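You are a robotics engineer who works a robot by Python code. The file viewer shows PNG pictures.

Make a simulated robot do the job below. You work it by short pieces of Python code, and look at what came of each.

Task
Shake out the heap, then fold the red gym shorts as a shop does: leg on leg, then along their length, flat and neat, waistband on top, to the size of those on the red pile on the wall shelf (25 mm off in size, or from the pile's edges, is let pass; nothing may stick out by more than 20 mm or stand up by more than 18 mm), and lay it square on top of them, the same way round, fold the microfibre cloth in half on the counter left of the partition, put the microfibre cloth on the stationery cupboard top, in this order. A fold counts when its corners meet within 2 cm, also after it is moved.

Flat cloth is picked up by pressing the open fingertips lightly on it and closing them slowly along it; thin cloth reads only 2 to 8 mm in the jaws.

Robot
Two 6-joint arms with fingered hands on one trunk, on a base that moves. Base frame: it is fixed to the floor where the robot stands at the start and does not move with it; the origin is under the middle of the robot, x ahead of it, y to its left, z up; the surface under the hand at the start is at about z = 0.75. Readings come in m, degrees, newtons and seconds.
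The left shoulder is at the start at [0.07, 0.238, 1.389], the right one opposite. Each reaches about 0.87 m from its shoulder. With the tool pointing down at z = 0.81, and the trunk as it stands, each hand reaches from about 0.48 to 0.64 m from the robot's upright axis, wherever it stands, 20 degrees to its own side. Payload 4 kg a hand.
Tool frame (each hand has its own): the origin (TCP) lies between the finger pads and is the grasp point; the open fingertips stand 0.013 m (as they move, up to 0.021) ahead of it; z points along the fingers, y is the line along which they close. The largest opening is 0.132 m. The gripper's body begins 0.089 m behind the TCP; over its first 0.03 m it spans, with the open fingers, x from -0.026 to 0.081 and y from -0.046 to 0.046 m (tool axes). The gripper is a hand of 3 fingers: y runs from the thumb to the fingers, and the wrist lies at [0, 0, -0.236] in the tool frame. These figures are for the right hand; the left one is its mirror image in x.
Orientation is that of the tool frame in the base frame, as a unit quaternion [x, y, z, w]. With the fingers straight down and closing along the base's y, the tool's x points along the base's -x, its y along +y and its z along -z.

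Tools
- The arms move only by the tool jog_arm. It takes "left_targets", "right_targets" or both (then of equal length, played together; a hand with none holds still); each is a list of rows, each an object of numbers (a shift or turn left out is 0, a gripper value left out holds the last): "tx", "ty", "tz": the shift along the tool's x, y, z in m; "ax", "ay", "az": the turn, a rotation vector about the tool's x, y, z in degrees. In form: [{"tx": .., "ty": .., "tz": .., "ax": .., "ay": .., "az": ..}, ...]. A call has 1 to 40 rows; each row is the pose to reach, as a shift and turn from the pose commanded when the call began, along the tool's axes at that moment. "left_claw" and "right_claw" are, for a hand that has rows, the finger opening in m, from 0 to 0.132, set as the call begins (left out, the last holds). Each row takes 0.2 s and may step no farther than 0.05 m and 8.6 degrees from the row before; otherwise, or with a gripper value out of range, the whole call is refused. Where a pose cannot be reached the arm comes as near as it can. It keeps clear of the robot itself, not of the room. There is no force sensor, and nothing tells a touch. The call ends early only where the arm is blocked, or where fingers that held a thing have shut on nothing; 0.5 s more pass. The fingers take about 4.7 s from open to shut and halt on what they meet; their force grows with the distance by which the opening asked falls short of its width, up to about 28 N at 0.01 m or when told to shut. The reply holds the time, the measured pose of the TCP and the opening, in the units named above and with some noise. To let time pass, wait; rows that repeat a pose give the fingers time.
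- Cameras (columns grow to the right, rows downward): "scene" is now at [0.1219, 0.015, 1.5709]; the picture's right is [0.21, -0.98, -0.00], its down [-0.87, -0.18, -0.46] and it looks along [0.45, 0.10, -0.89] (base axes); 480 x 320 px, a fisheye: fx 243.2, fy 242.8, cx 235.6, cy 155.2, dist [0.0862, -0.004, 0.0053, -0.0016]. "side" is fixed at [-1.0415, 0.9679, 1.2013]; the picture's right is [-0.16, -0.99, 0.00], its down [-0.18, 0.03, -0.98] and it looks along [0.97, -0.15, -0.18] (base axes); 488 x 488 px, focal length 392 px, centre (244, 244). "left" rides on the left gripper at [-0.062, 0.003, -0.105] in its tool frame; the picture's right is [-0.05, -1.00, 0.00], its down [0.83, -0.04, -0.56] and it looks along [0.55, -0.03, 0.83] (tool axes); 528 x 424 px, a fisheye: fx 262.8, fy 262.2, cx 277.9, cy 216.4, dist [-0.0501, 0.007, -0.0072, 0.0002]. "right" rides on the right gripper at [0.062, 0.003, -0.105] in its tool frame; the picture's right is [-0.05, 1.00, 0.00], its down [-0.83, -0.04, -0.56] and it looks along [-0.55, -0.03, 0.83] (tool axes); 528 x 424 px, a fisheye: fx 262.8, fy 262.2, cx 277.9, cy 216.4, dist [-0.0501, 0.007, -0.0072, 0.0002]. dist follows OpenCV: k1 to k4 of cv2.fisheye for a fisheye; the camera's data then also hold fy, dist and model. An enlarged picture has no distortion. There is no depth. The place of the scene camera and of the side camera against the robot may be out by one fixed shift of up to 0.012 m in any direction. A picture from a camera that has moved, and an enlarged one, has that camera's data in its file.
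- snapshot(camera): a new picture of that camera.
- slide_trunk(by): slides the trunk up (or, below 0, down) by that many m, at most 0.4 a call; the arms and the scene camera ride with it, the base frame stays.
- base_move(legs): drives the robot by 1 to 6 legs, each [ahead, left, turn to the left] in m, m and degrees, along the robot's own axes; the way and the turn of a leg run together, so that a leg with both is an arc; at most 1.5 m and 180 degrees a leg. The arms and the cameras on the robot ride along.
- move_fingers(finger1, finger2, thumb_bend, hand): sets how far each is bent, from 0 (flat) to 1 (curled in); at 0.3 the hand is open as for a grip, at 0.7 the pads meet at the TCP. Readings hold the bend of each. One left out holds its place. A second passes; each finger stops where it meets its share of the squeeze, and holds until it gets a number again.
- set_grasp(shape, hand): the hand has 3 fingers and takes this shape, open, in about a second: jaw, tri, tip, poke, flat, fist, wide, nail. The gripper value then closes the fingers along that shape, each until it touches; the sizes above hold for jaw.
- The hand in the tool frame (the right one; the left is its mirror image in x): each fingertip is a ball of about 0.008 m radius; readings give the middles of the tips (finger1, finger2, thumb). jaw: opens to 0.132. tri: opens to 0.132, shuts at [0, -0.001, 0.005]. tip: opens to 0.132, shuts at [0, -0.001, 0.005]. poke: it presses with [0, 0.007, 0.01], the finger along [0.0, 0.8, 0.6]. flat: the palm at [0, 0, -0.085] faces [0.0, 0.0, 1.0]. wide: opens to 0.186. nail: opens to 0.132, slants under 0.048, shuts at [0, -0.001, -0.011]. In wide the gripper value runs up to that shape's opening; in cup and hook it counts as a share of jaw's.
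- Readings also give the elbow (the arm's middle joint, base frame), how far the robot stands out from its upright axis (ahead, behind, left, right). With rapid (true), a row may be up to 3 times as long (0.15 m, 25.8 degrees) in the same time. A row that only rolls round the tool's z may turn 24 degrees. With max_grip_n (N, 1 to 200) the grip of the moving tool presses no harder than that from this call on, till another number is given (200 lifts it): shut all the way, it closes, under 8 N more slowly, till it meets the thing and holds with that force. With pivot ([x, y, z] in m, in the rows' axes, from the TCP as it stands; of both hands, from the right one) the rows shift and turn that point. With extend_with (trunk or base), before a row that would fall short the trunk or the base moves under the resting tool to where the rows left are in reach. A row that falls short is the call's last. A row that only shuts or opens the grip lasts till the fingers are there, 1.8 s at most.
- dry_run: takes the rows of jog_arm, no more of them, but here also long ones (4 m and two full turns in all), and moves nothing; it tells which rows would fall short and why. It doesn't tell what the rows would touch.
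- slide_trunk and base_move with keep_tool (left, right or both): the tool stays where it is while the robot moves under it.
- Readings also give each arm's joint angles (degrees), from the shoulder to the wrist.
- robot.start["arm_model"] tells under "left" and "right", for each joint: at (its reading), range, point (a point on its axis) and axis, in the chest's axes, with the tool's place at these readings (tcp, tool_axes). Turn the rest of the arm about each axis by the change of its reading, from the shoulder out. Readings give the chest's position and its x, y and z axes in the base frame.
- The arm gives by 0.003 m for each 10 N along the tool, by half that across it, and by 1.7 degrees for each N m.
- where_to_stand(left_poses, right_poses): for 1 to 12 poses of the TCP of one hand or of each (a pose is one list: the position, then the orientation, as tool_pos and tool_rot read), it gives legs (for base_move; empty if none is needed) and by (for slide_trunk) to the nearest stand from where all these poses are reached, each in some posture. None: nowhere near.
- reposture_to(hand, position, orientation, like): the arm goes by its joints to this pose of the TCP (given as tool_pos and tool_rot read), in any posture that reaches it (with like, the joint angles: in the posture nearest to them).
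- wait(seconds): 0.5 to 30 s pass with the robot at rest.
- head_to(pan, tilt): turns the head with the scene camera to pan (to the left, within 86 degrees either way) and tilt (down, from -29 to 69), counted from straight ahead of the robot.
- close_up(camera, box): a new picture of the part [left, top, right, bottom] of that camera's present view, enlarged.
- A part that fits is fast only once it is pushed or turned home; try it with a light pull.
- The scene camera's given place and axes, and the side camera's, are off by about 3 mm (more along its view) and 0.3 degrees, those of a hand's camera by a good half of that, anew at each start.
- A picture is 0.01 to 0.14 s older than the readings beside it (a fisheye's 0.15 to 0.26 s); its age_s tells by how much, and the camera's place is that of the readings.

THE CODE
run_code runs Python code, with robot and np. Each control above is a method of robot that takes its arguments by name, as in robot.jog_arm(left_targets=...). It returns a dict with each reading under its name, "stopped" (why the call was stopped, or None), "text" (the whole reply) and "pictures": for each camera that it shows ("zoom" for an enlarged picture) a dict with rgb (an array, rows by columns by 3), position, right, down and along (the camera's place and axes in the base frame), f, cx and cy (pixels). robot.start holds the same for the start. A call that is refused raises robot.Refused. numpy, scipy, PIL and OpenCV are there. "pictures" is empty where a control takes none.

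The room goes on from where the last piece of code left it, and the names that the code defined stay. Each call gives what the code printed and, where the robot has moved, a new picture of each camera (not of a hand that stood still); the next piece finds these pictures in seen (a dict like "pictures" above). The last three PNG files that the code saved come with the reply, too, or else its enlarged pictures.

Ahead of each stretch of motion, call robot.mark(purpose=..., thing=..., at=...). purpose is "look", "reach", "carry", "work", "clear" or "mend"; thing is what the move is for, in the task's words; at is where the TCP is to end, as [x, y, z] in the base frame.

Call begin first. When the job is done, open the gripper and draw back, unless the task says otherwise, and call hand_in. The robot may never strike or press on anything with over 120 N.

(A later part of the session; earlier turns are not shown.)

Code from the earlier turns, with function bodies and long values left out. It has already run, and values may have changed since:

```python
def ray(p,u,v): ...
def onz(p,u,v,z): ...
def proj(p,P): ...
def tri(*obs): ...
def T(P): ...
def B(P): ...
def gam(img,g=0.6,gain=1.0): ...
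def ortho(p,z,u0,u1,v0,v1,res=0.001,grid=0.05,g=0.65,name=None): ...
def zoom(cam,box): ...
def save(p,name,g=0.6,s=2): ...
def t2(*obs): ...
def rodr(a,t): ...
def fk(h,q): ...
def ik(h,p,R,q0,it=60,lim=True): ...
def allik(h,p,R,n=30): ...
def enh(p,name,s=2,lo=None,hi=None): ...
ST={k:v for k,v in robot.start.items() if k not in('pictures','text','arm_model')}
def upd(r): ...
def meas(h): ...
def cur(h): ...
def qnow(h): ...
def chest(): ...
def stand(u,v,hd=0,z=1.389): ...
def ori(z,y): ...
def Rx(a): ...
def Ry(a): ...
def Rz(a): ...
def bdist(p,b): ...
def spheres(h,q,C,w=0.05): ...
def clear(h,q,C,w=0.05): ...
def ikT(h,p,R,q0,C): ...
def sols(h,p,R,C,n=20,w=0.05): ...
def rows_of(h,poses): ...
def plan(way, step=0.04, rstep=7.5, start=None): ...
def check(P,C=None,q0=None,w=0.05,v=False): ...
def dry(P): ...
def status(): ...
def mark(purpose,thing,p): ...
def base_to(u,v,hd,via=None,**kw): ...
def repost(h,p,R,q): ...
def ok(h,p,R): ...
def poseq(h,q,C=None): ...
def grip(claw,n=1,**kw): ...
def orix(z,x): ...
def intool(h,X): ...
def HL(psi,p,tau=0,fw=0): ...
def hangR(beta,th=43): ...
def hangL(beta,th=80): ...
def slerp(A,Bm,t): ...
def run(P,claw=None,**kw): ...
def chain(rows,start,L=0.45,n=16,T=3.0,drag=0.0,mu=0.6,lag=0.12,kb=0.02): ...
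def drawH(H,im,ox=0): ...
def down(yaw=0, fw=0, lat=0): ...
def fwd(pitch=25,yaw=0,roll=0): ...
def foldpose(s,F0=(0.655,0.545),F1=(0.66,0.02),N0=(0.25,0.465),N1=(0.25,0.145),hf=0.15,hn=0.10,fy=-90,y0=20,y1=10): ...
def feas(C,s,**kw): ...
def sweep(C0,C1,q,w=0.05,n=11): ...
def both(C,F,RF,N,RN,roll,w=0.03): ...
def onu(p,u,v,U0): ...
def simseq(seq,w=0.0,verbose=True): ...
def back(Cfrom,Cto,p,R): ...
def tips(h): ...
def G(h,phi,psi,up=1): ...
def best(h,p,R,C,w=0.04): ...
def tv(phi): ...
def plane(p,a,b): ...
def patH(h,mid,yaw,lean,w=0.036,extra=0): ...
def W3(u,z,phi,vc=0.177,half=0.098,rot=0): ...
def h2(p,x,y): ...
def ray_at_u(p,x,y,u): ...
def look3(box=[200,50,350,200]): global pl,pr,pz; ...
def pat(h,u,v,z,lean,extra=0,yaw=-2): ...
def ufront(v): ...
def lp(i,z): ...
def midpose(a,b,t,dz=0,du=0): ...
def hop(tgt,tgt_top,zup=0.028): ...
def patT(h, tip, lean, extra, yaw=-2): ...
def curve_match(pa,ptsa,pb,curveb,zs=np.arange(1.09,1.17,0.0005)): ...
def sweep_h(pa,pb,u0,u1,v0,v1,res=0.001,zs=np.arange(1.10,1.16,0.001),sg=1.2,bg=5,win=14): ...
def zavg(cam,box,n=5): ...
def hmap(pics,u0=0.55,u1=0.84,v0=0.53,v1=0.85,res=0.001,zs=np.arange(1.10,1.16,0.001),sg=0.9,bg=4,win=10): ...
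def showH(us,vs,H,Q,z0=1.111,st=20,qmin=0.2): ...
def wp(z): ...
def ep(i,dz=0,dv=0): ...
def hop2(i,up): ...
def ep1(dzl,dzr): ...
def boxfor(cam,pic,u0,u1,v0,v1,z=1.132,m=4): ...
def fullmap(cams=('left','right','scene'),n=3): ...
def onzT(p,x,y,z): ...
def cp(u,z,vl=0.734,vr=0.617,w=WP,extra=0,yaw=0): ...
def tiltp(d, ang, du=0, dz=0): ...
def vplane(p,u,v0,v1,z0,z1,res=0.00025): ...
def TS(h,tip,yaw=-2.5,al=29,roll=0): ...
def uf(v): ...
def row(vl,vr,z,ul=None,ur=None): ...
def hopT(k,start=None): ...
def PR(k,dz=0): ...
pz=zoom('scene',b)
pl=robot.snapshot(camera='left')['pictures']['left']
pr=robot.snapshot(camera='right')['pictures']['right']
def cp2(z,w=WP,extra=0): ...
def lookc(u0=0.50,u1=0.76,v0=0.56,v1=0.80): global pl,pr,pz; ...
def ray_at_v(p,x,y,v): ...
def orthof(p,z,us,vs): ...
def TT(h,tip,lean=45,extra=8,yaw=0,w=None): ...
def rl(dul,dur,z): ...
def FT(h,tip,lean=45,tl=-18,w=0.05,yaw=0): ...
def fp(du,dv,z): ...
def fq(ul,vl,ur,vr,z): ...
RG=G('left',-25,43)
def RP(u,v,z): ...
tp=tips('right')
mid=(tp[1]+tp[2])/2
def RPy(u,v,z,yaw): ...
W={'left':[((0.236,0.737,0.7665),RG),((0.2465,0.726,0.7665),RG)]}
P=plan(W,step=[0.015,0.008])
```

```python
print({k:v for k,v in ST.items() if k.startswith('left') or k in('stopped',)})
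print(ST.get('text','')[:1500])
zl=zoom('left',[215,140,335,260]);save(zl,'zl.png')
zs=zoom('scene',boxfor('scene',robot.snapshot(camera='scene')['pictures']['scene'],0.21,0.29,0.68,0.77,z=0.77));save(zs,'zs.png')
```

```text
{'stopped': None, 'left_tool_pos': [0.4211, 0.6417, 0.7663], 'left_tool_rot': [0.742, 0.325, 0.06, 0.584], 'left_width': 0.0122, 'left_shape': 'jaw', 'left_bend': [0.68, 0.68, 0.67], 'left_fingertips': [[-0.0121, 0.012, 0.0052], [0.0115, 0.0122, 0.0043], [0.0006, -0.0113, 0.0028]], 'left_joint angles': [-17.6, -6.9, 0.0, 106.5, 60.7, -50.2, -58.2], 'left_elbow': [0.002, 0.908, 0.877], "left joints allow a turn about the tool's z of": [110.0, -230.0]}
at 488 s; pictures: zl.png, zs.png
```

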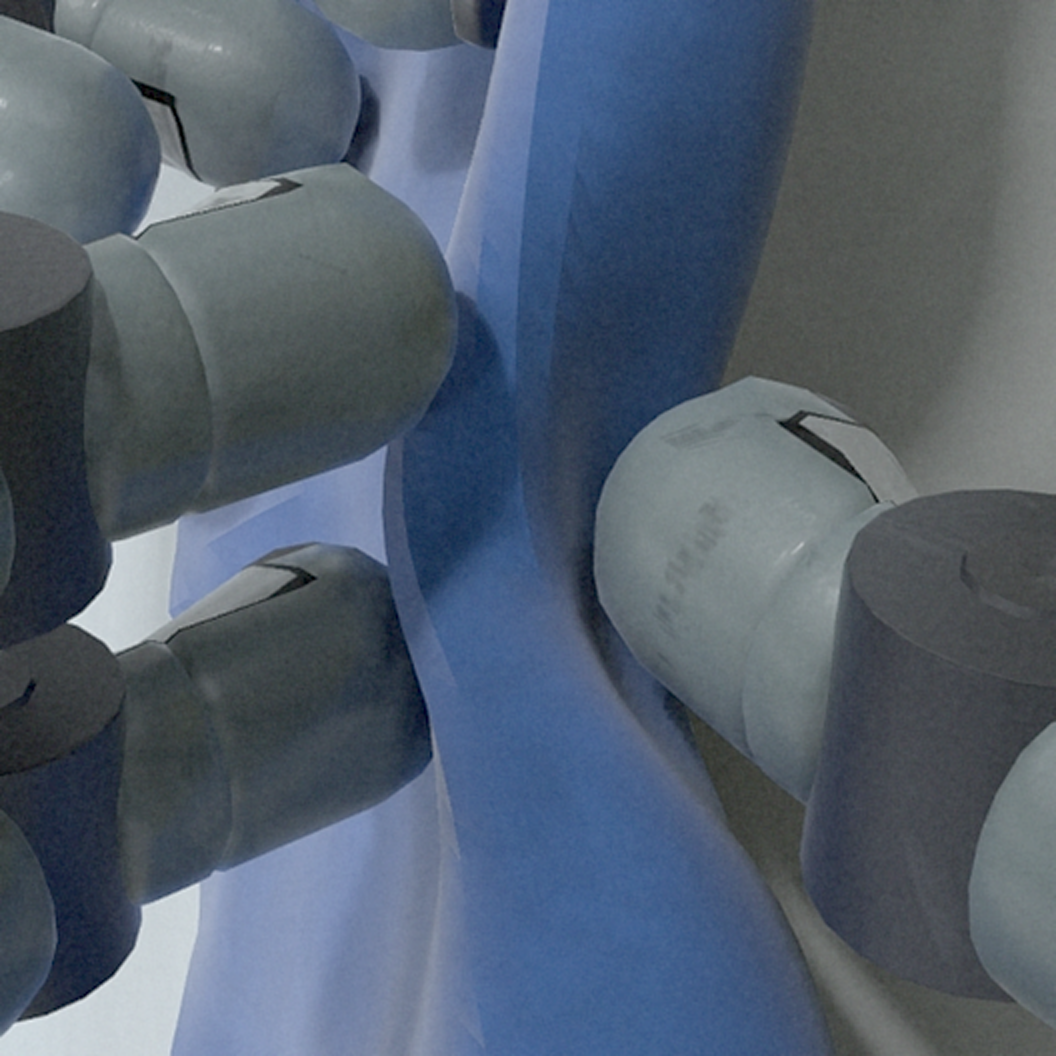

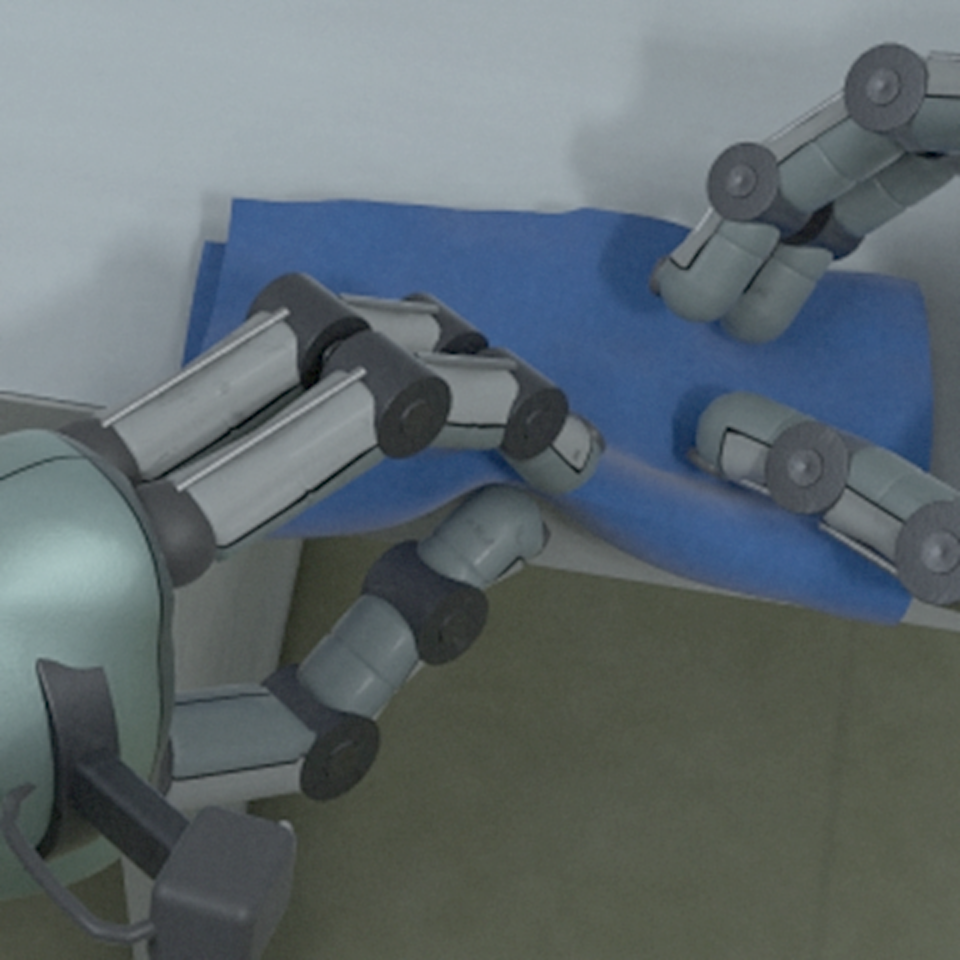

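```python
grip({'left':0.001},n=1,max_grip_n=4);print(ST['left_width'],ST['left_fingertips'])
pR,RR=cur('right');pL,_=cur('left')
W={'right':[(pR+[0,-0.002,0.012],RR),(pR+[0.0,-0.03,0.05],RR),(pR+[0.0,-0.06,0.07],RR)],
   'left':[(pL,RG),(pL+[0.002,0,0.008],RG),(pL+[0.018,0.003,0.028],RG)]}
P=plan(W,step=[0.006,0.02,0.012]);check(P,w=0.01)
mark('carry','microfibre cloth',(0.67,1.12,0.84))
run(P);status();print(ST['left_fingertips']);lookc(0.20,0.38,0.61,0.84)
```

```text
0.0095 [[-0.0118, 0.0109, 0.0046], [0.0115, 0.0122, 0.0043], [0.0002, -0.0104, 0.0027]]
right rows 10 ikerr 0.0002 maxdq 2 clear (0.054, 'counter', 'palm', 0) qend [  18.    4.   92.   62. -100.   -5.]
left rows 10 ikerr 0.0001 maxdq 1 clear (0.069, 'counter', 'palm', 8) qend [-15.  -7. 109.  57. -52. -52.]
arm-arm 0.030
left p [0.2652 0.7293 0.7943] z [ 0.66 -0.68 -0.31] y [ 0.42 -0.    0.91] w 0.0072 q [-14.8  -6.6 109.3  56.9 -52.7 -51.8] ('err', array([ 0.0007,  0.0003, -0.0002]))
right p [0.2799 0.6197 0.8441] z [ 0.01  0.84 -0.54] y [0.93 0.19 0.31] w 0.0133 q [  17.7    3.9   92.4   62.5 -100.1   -4.4] ('err', array([ 0.0003, -0.0001, -0.0006]))
chest [-0.224  0.68   1.189] hd 0.2 t 491.4
[[-0.0122, 0.0093, 0.0045], [0.0118, 0.0111, 0.0054], [0.0002, -0.0093, 0.0028]]
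at 491 s; pictures: scene, right, left, side, z.png, l.png, r.png
```

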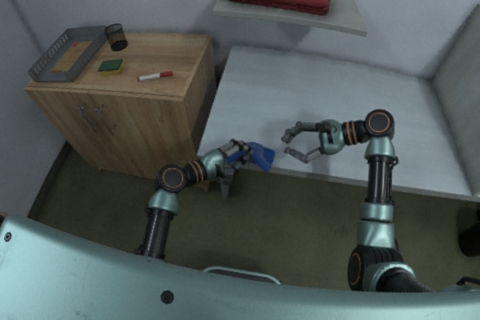

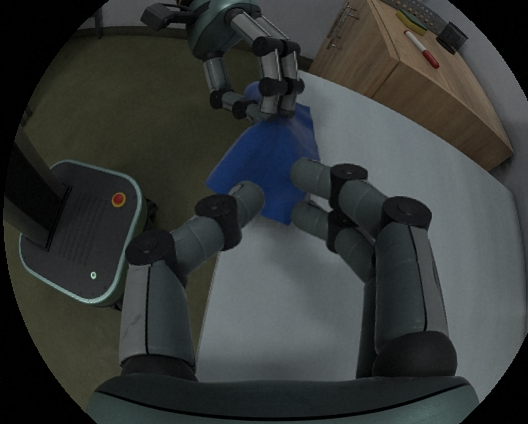

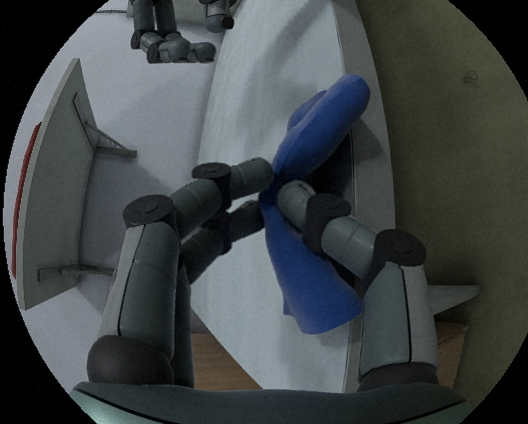

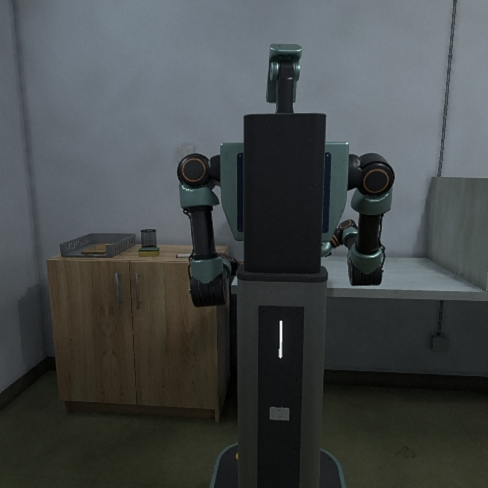

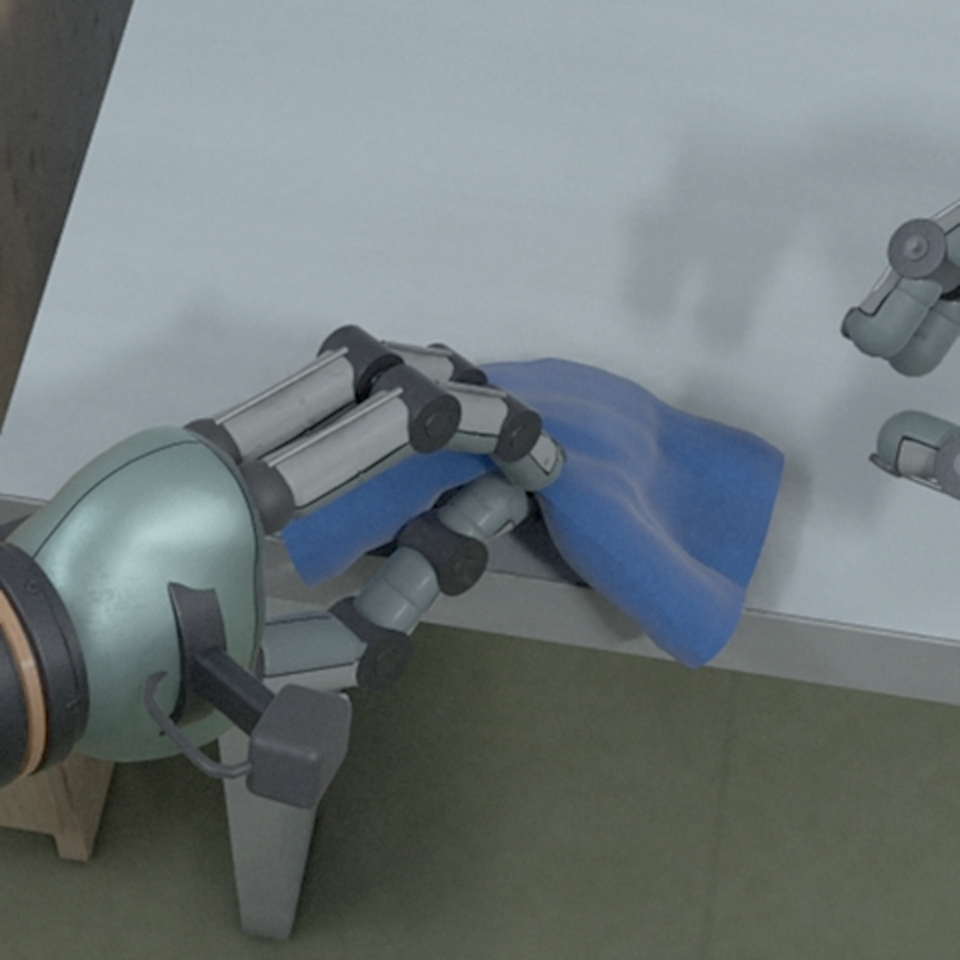

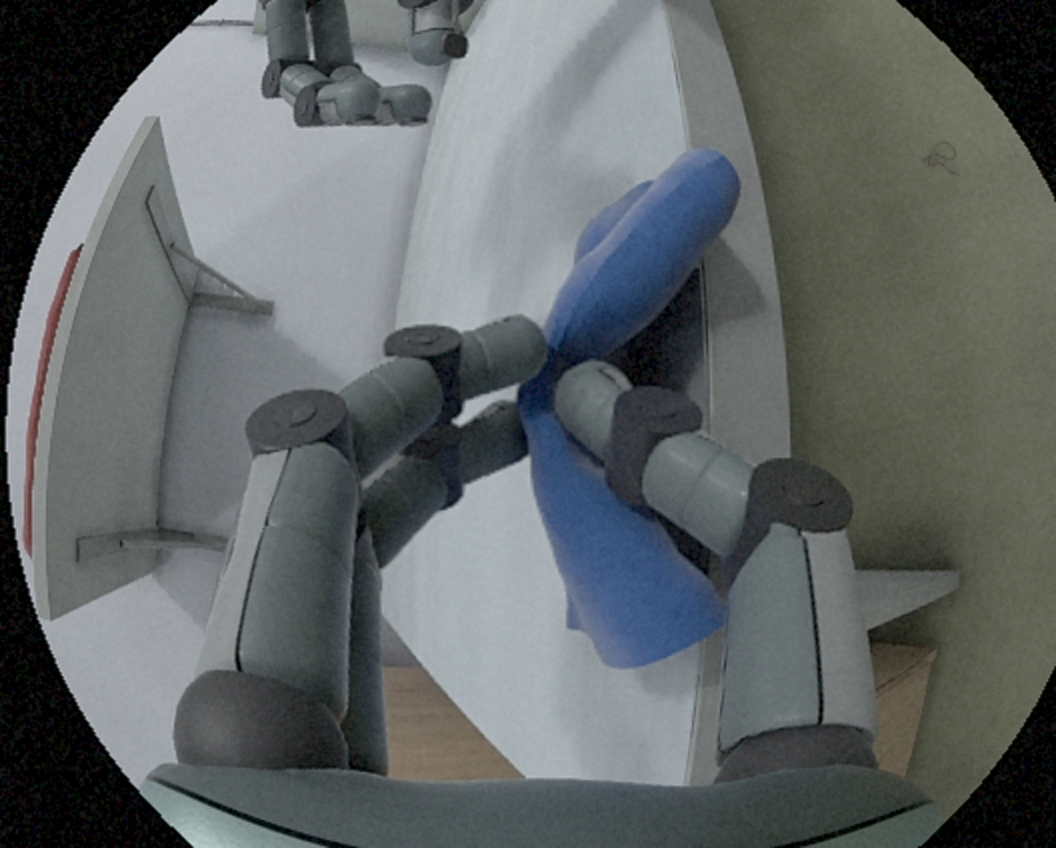

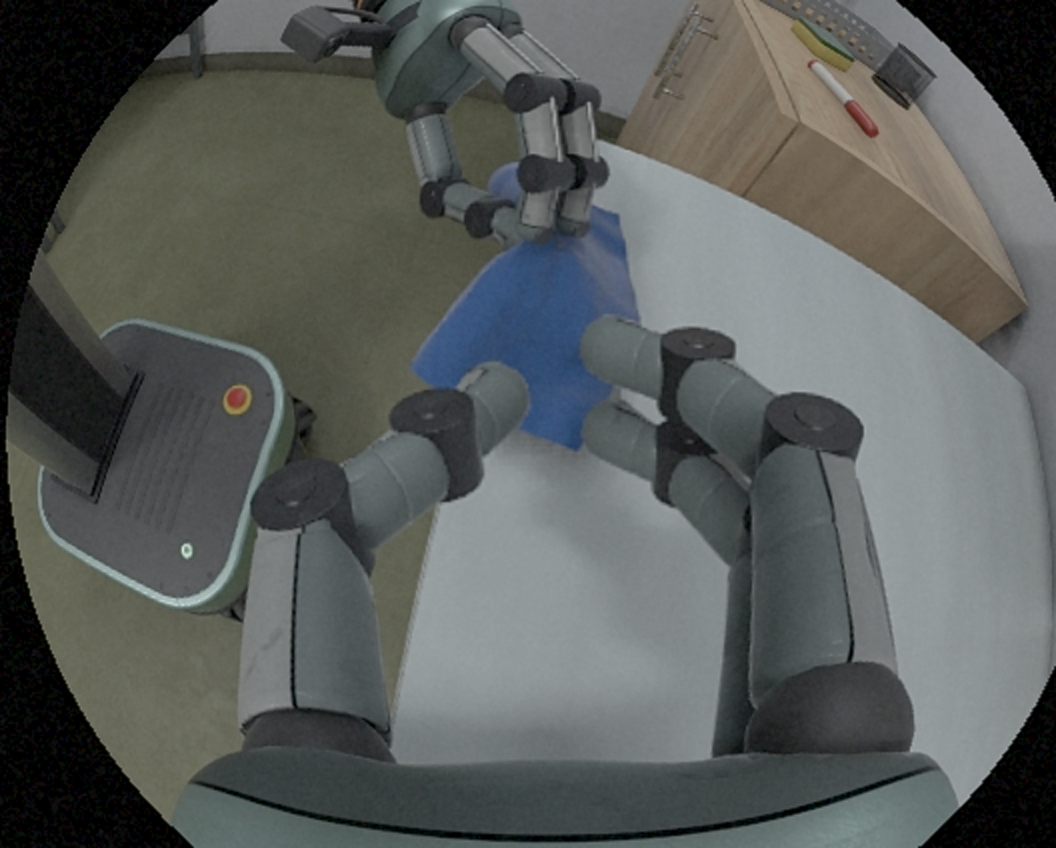

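```python
RGr=G('right',-25,53)
W={'left':[((0.252,0.727,0.778),RG),((0.2445,0.726,0.7655),RG)],'right':[((0.222,0.595,0.832),RGr),((0.205,0.600,0.769),RGr)]}
P=plan(W,step=[0.02,0.016]);check(P,w=0.05);
mark('mend','microfibre cloth',(0.249,0.662,0.766))
run(P,claw={'right':0.05});status();print(ST['left_fingertips']);lookc(0.18,0.36,0.61,0.84)
```

```text
left rows 12 ikerr 0.0000 maxdq 1 clear (0.069, 'counter', 'palm', 0) qend [-18.  -7. 106.  61. -50. -59.]
right rows 12 ikerr 0.0001 maxdq 10 clear (0.095, 'counter', 'palm', 11) qend [-20.   7. 106.  81. -54. -63.]
arm-arm 0.093
left p [0.2458 0.7262 0.765 ] z [ 0.66 -0.68 -0.31] y [0.43 0.   0.91] w 0.0072 q [-17.8  -6.9 106.3  61.  -50.  -58.6] ('err', array([ 0.0013,  0.0002, -0.0005]))
right p [0.2054 0.5995 0.768 ] z [ 0.55  0.8  -0.25] y [ 0.42 -0.    0.91] w 0.0498 q [-20.2   7.2 106.3  81.5 -53.6 -63.7] ('err', array([ 0.0004, -0.0005, -0.001 ]))
chest [-0.225  0.68   1.189] hd 0.2 t 494.2
[[-0.0122, 0.0093, 0.0045], [0.0118, 0.0111, 0.0054], [0.0002, -0.0093, 0.0028]]
at 494 s; pictures: scene, right, left, side, z.png, l.png, r.png
```

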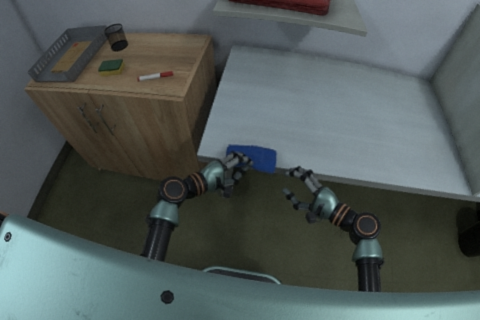

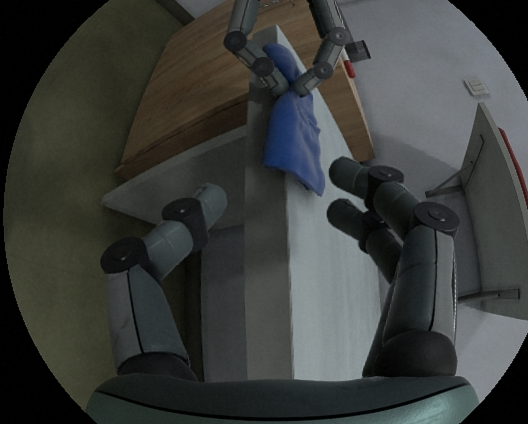

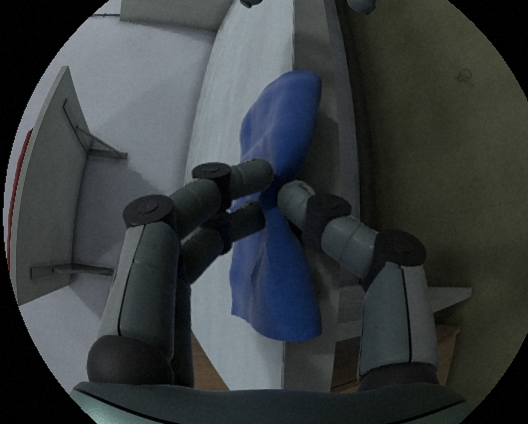

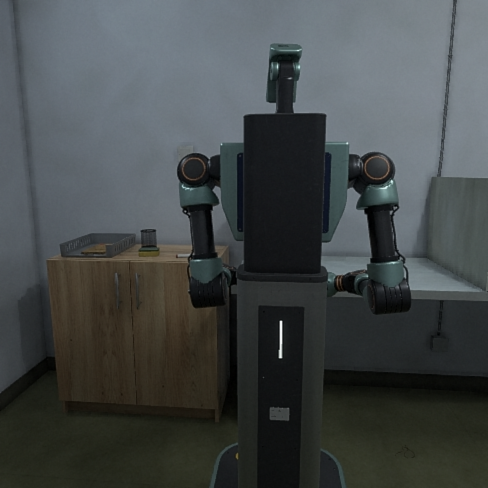

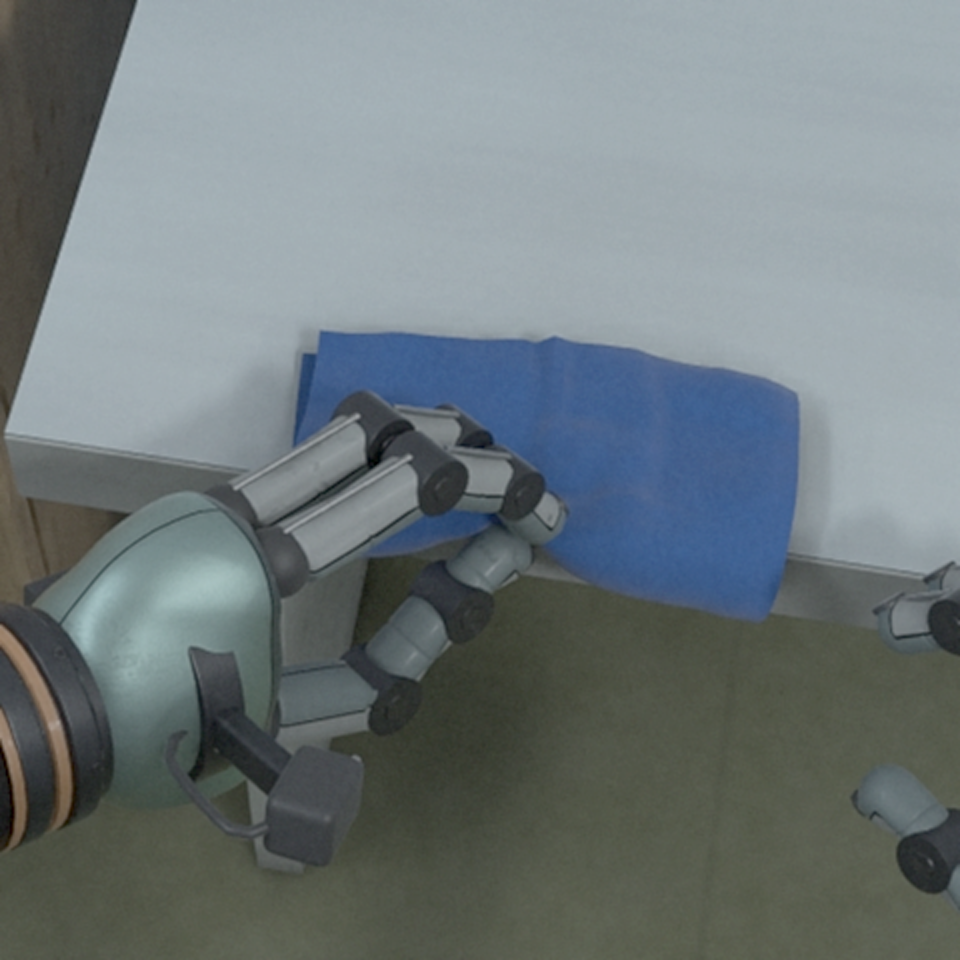

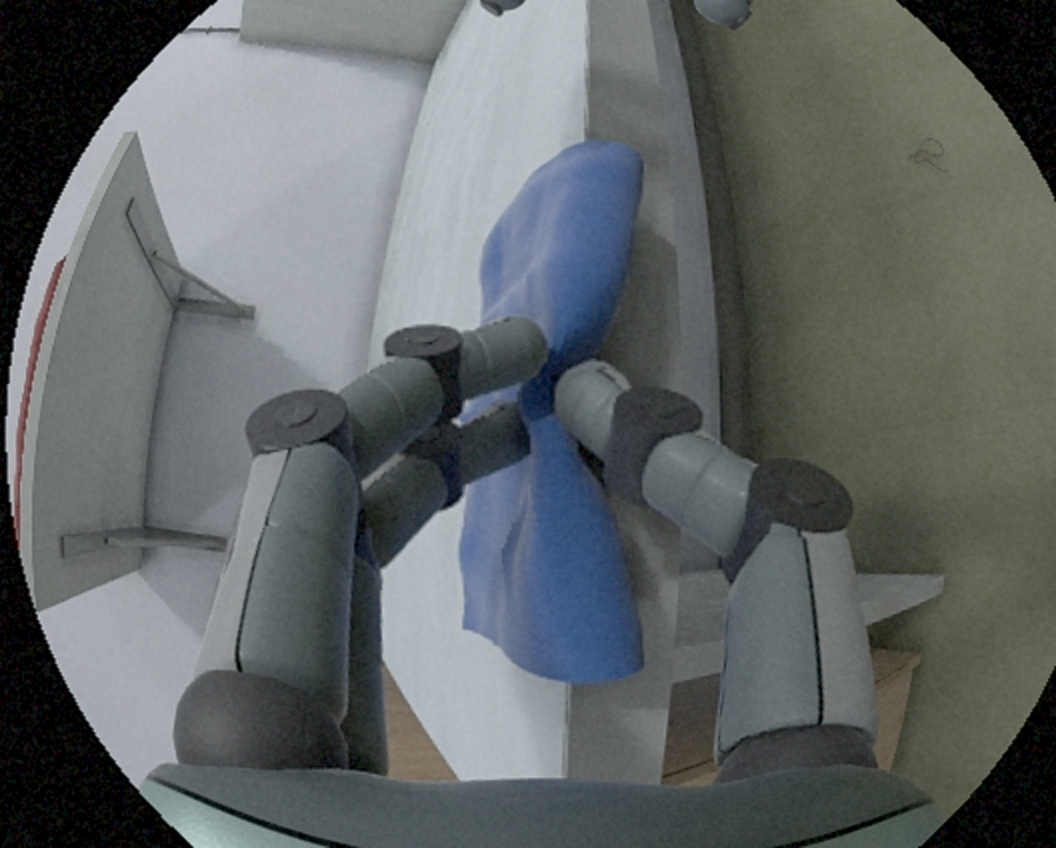

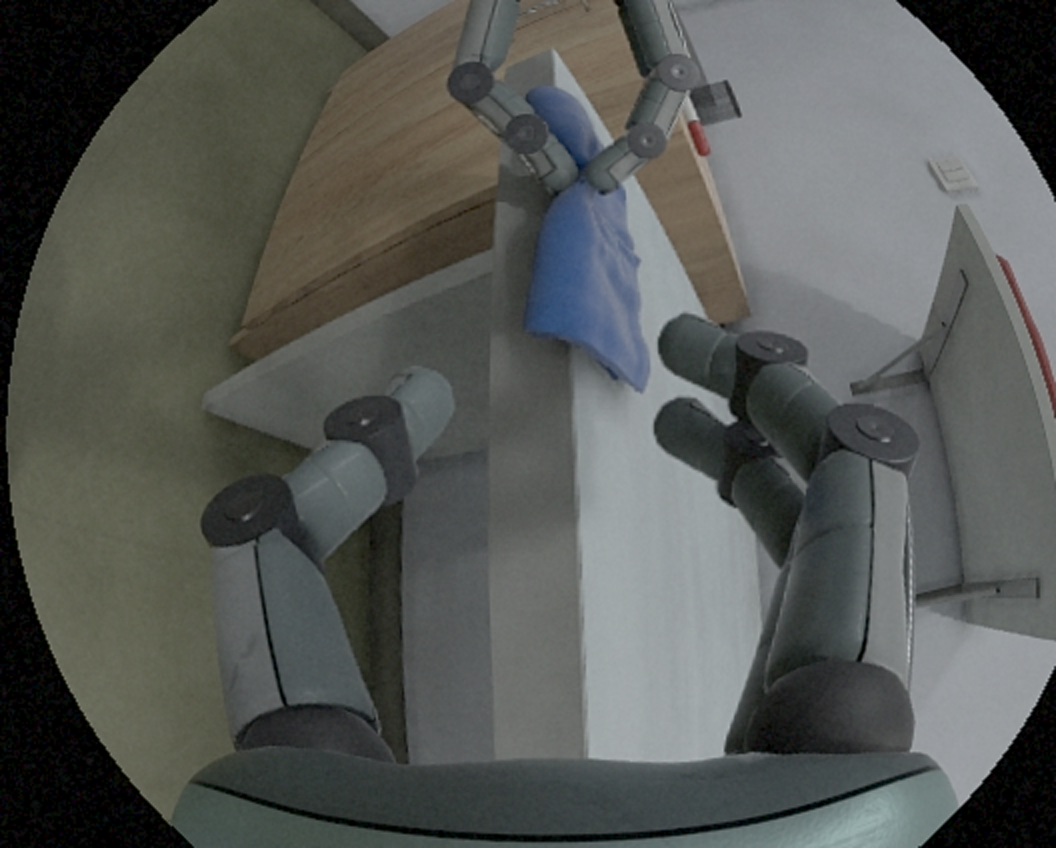

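```python
zr=zoom('right',[250,130,340,210]);save(zr,'zr.png')
print('fold',[np.round(T(onz(pz,x/2,y/2,0.758)),4) for x,y in [(370,558),(600,585),(700,612),(765,622)]])
print('far',[np.round(T(onz(pz,x/2,y/2,0.763)),4) for x,y in [(321,331),(555,337),(797,394)]],np.round(T(onz(pz,303/2,354/2,0.7555)),4))
print(t2(h2(pr,527,328),h2(pz,765,622)),t2(h2(pr,643,391),h2(pz,797,394)))
print('edge right',[np.round(T(onz(pr,x/2,y/2,0.75)),4) for x,y in [(571,360),(578,500),(586,750)]])
```

```text
fold [array([0.2365, 0.759 , 0.758 ]), array([0.2394, 0.6915, 0.758 ]), array([0.2356, 0.6619, 0.758 ]), array([0.2357, 0.6432, 0.758 ])]
far [array([0.3096, 0.7877, 0.763 ]), array([0.3201, 0.7164, 0.763 ]), array([0.3122, 0.6413, 0.763 ])] [0.3052 0.7927 0.7555]
(array([0.2413, 0.6439, 0.7426]), [0.0031, 0.0031]) (array([0.3125, 0.6432, 0.7598]), [0.0026, 0.0026])
edge right [array([0.2552, 0.6381, 0.75  ]), array([0.2556, 0.5878, 0.75  ]), array([0.2549, 0.5052, 0.75  ])]
at 494 s; pictures: zr.png
```

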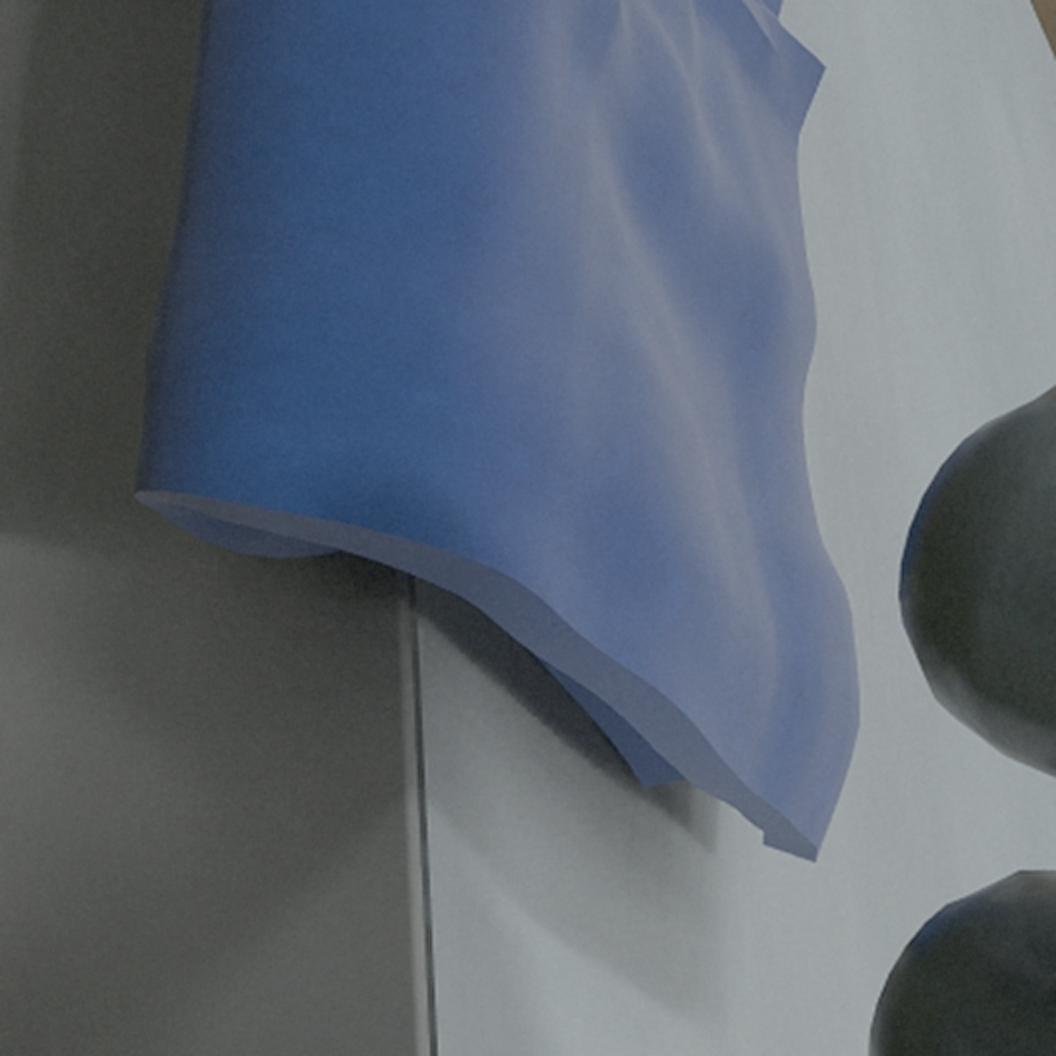

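```python
W={'left':[((0.2415,0.726,0.7645),RG),((0.2395,0.726,0.764),RG),((0.2395,0.726,0.764),RG)],
   'right':[((0.236,0.628,0.760),RGr),((0.2485,0.655,0.760),RGr),((0.2505,0.664,0.7635),RGr)]}
P=plan(W,step=[0.016,0.010,0.006]);check(P,w=0.05);dry(P)
mark('reach','microfibre cloth',W['right'][-1][0])
run(P);status();print(tips('right'));lookc(0.18,0.36,0.61,0.84)
```

```text
left rows 8 ikerr 0.0000 maxdq 0 clear (0.073, 'counter', 'palm', 0) qend [-18.  -7. 106.  61. -50. -59.]
right rows 8 ikerr 0.0000 maxdq 2 clear (0.051, 'counter', 'palm', 6) qend [-12.  -6.  98.  69. -57. -64.]
arm-arm 0.041
every row is in reach
left fingertips at the last pose, as now bent (base frame): [[0.411, 0.632, 0.775], [0.43, 0.645, 0.769], [0.412, 0.642, 0.754]]
right fingertips at the last pose, as now bent (base frame): [[0.42, 0.589, 0.796], [0.433, 0.571, 0.788], [0.398, 0.586, 0.731]]
left p [0.2404 0.7261 0.763 ] z [ 0.66 -0.68 -0.31] y [ 0.43 -0.    0.9 ] w 0.0072 q [-18.7  -7.  106.7  61.3 -49.9 -59.3] ('err', array([ 0.0009,  0.0001, -0.001 ]))
right p [0.2511 0.6641 0.7625] z [ 0.55  0.8  -0.26] y [0.43 0.   0.91] w 0.0498 q [-12.   -6.   98.7  68.6 -56.6 -63.6] ('err', array([ 0.0006,  0.0001, -0.001 ]))
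chest [-0.225  0.681  1.189] hd 0.2 t 496.2
[[0.2592 0.6749 0.7954]
 [0.2768 0.6606 0.787 ]
 [0.2382 0.6676 0.731 ]]
at 496 s; pictures: scene, right, left, side, z.png, l.png, r.png
```

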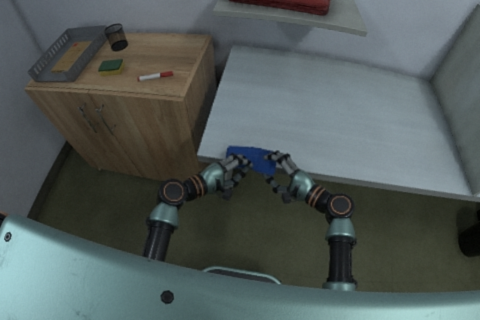

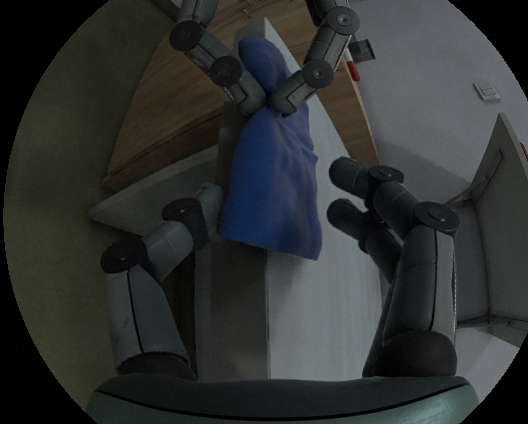

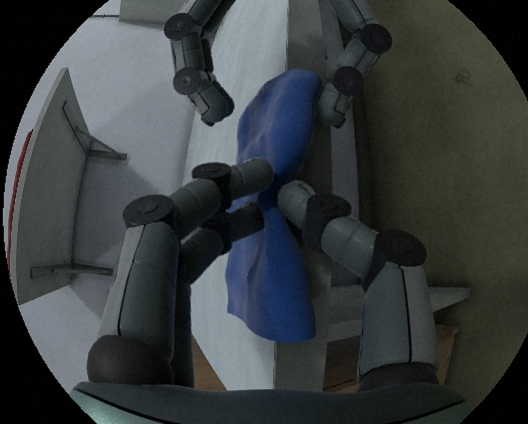

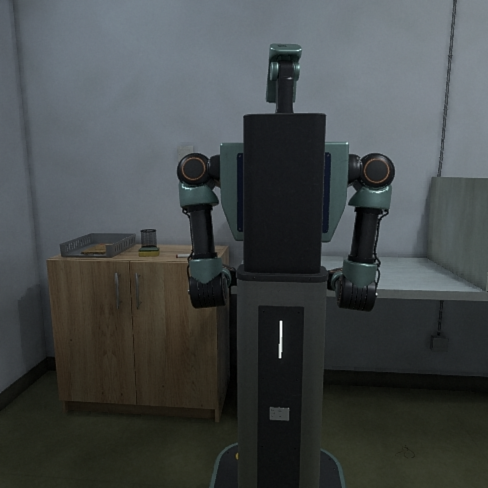

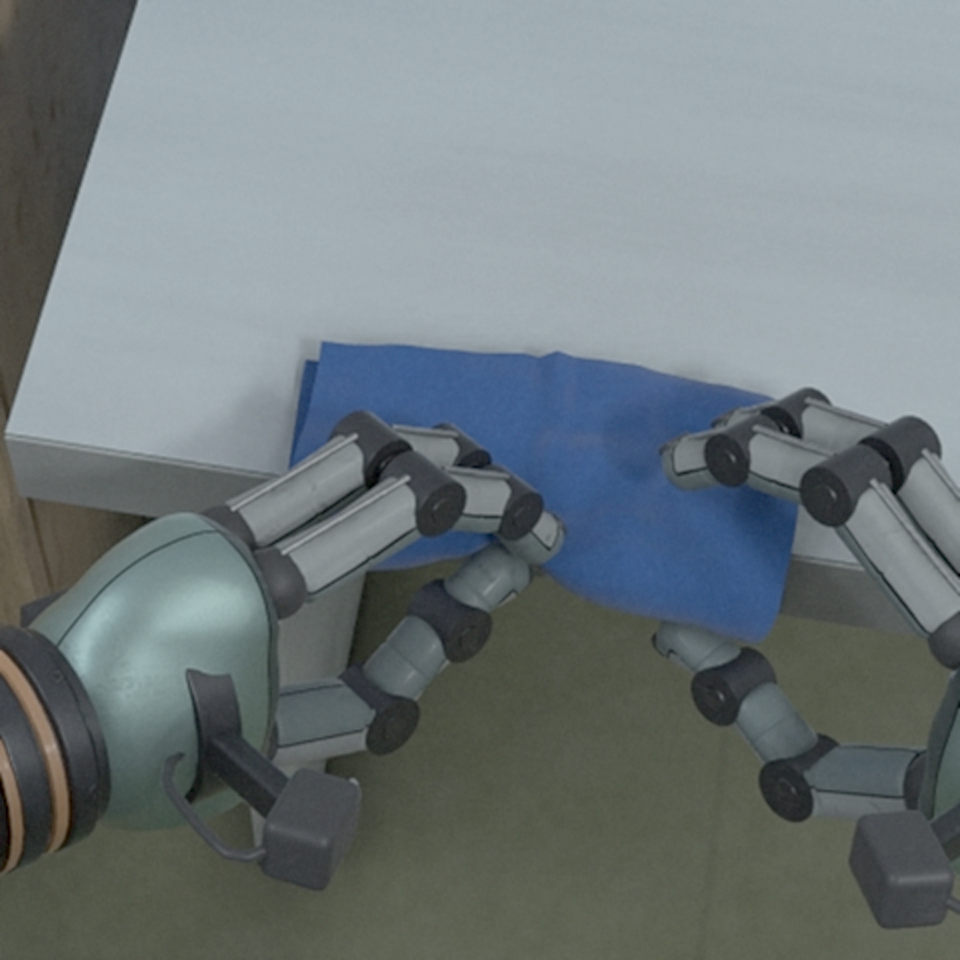

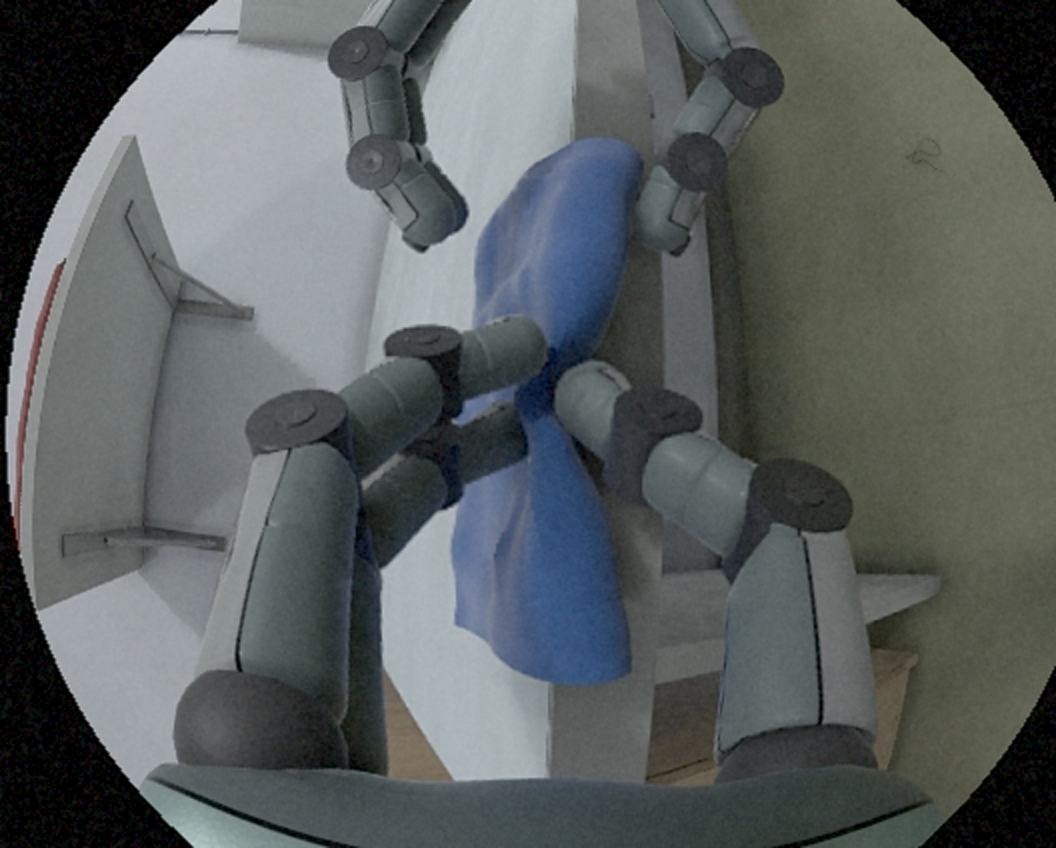

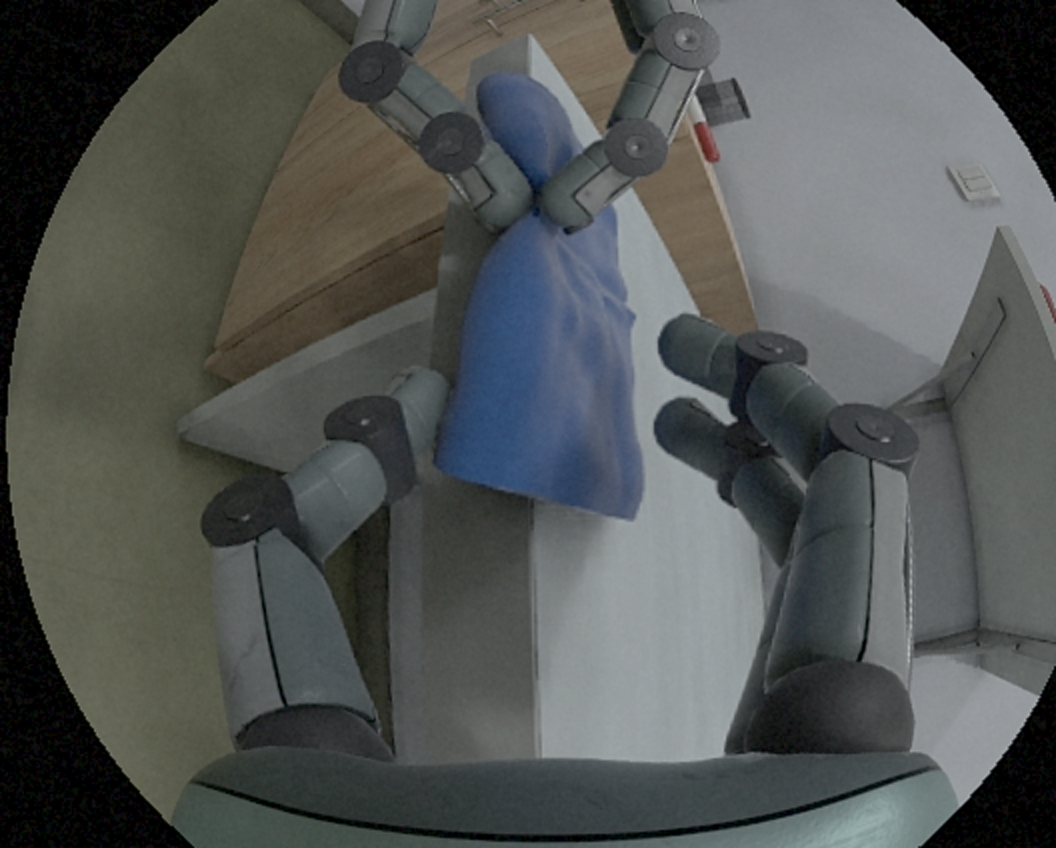

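```python
pR,_=cur('right')
a=pR+[0.008,0,-0.001];b=a+[0,-0.002,0.016]
P=plan({'right':[(a,RGr),(b,RGr)]},step=0.006);run(P)
c=np.array([0.2505,0.662,0.7665])
P=plan({'right':[(c,RGr)]},step=np.linalg.norm(c-b)/7.5);run(P,claw={'right':0.004},max_grip_n=4)
status();print(tips('right'),ST['right_fingertips']);lookc(0.18,0.36,0.61,0.84)
```

```text
left p [0.2405 0.726  0.7631] z [ 0.66 -0.68 -0.31] y [ 0.43 -0.    0.9 ] w 0.0072 q [-18.7  -7.  106.7  61.3 -49.9 -59.3] ('err', array([ 0.001 , -0.    , -0.0009]))
right p [0.2515 0.6625 0.7657] z [ 0.55  0.8  -0.26] y [0.43 0.   0.91] w 0.0057 q [-11.9  -5.7  99.3  68.4 -56.8 -62.9] ('err', array([ 0.001 ,  0.0005, -0.0008]))
chest [-0.225  0.68   1.189] hd 0.2 t 499.6
[[0.2496 0.6743 0.7767]
 [0.2671 0.6584 0.7692]
 [0.249  0.6649 0.7556]] [[0.0122, 0.0092, 0.0055], [-0.0125, 0.0098, 0.0043], [-0.0001, -0.0102, 0.0031]]
at 500 s; pictures: scene, right, side, z.png, l.png, r.png
```

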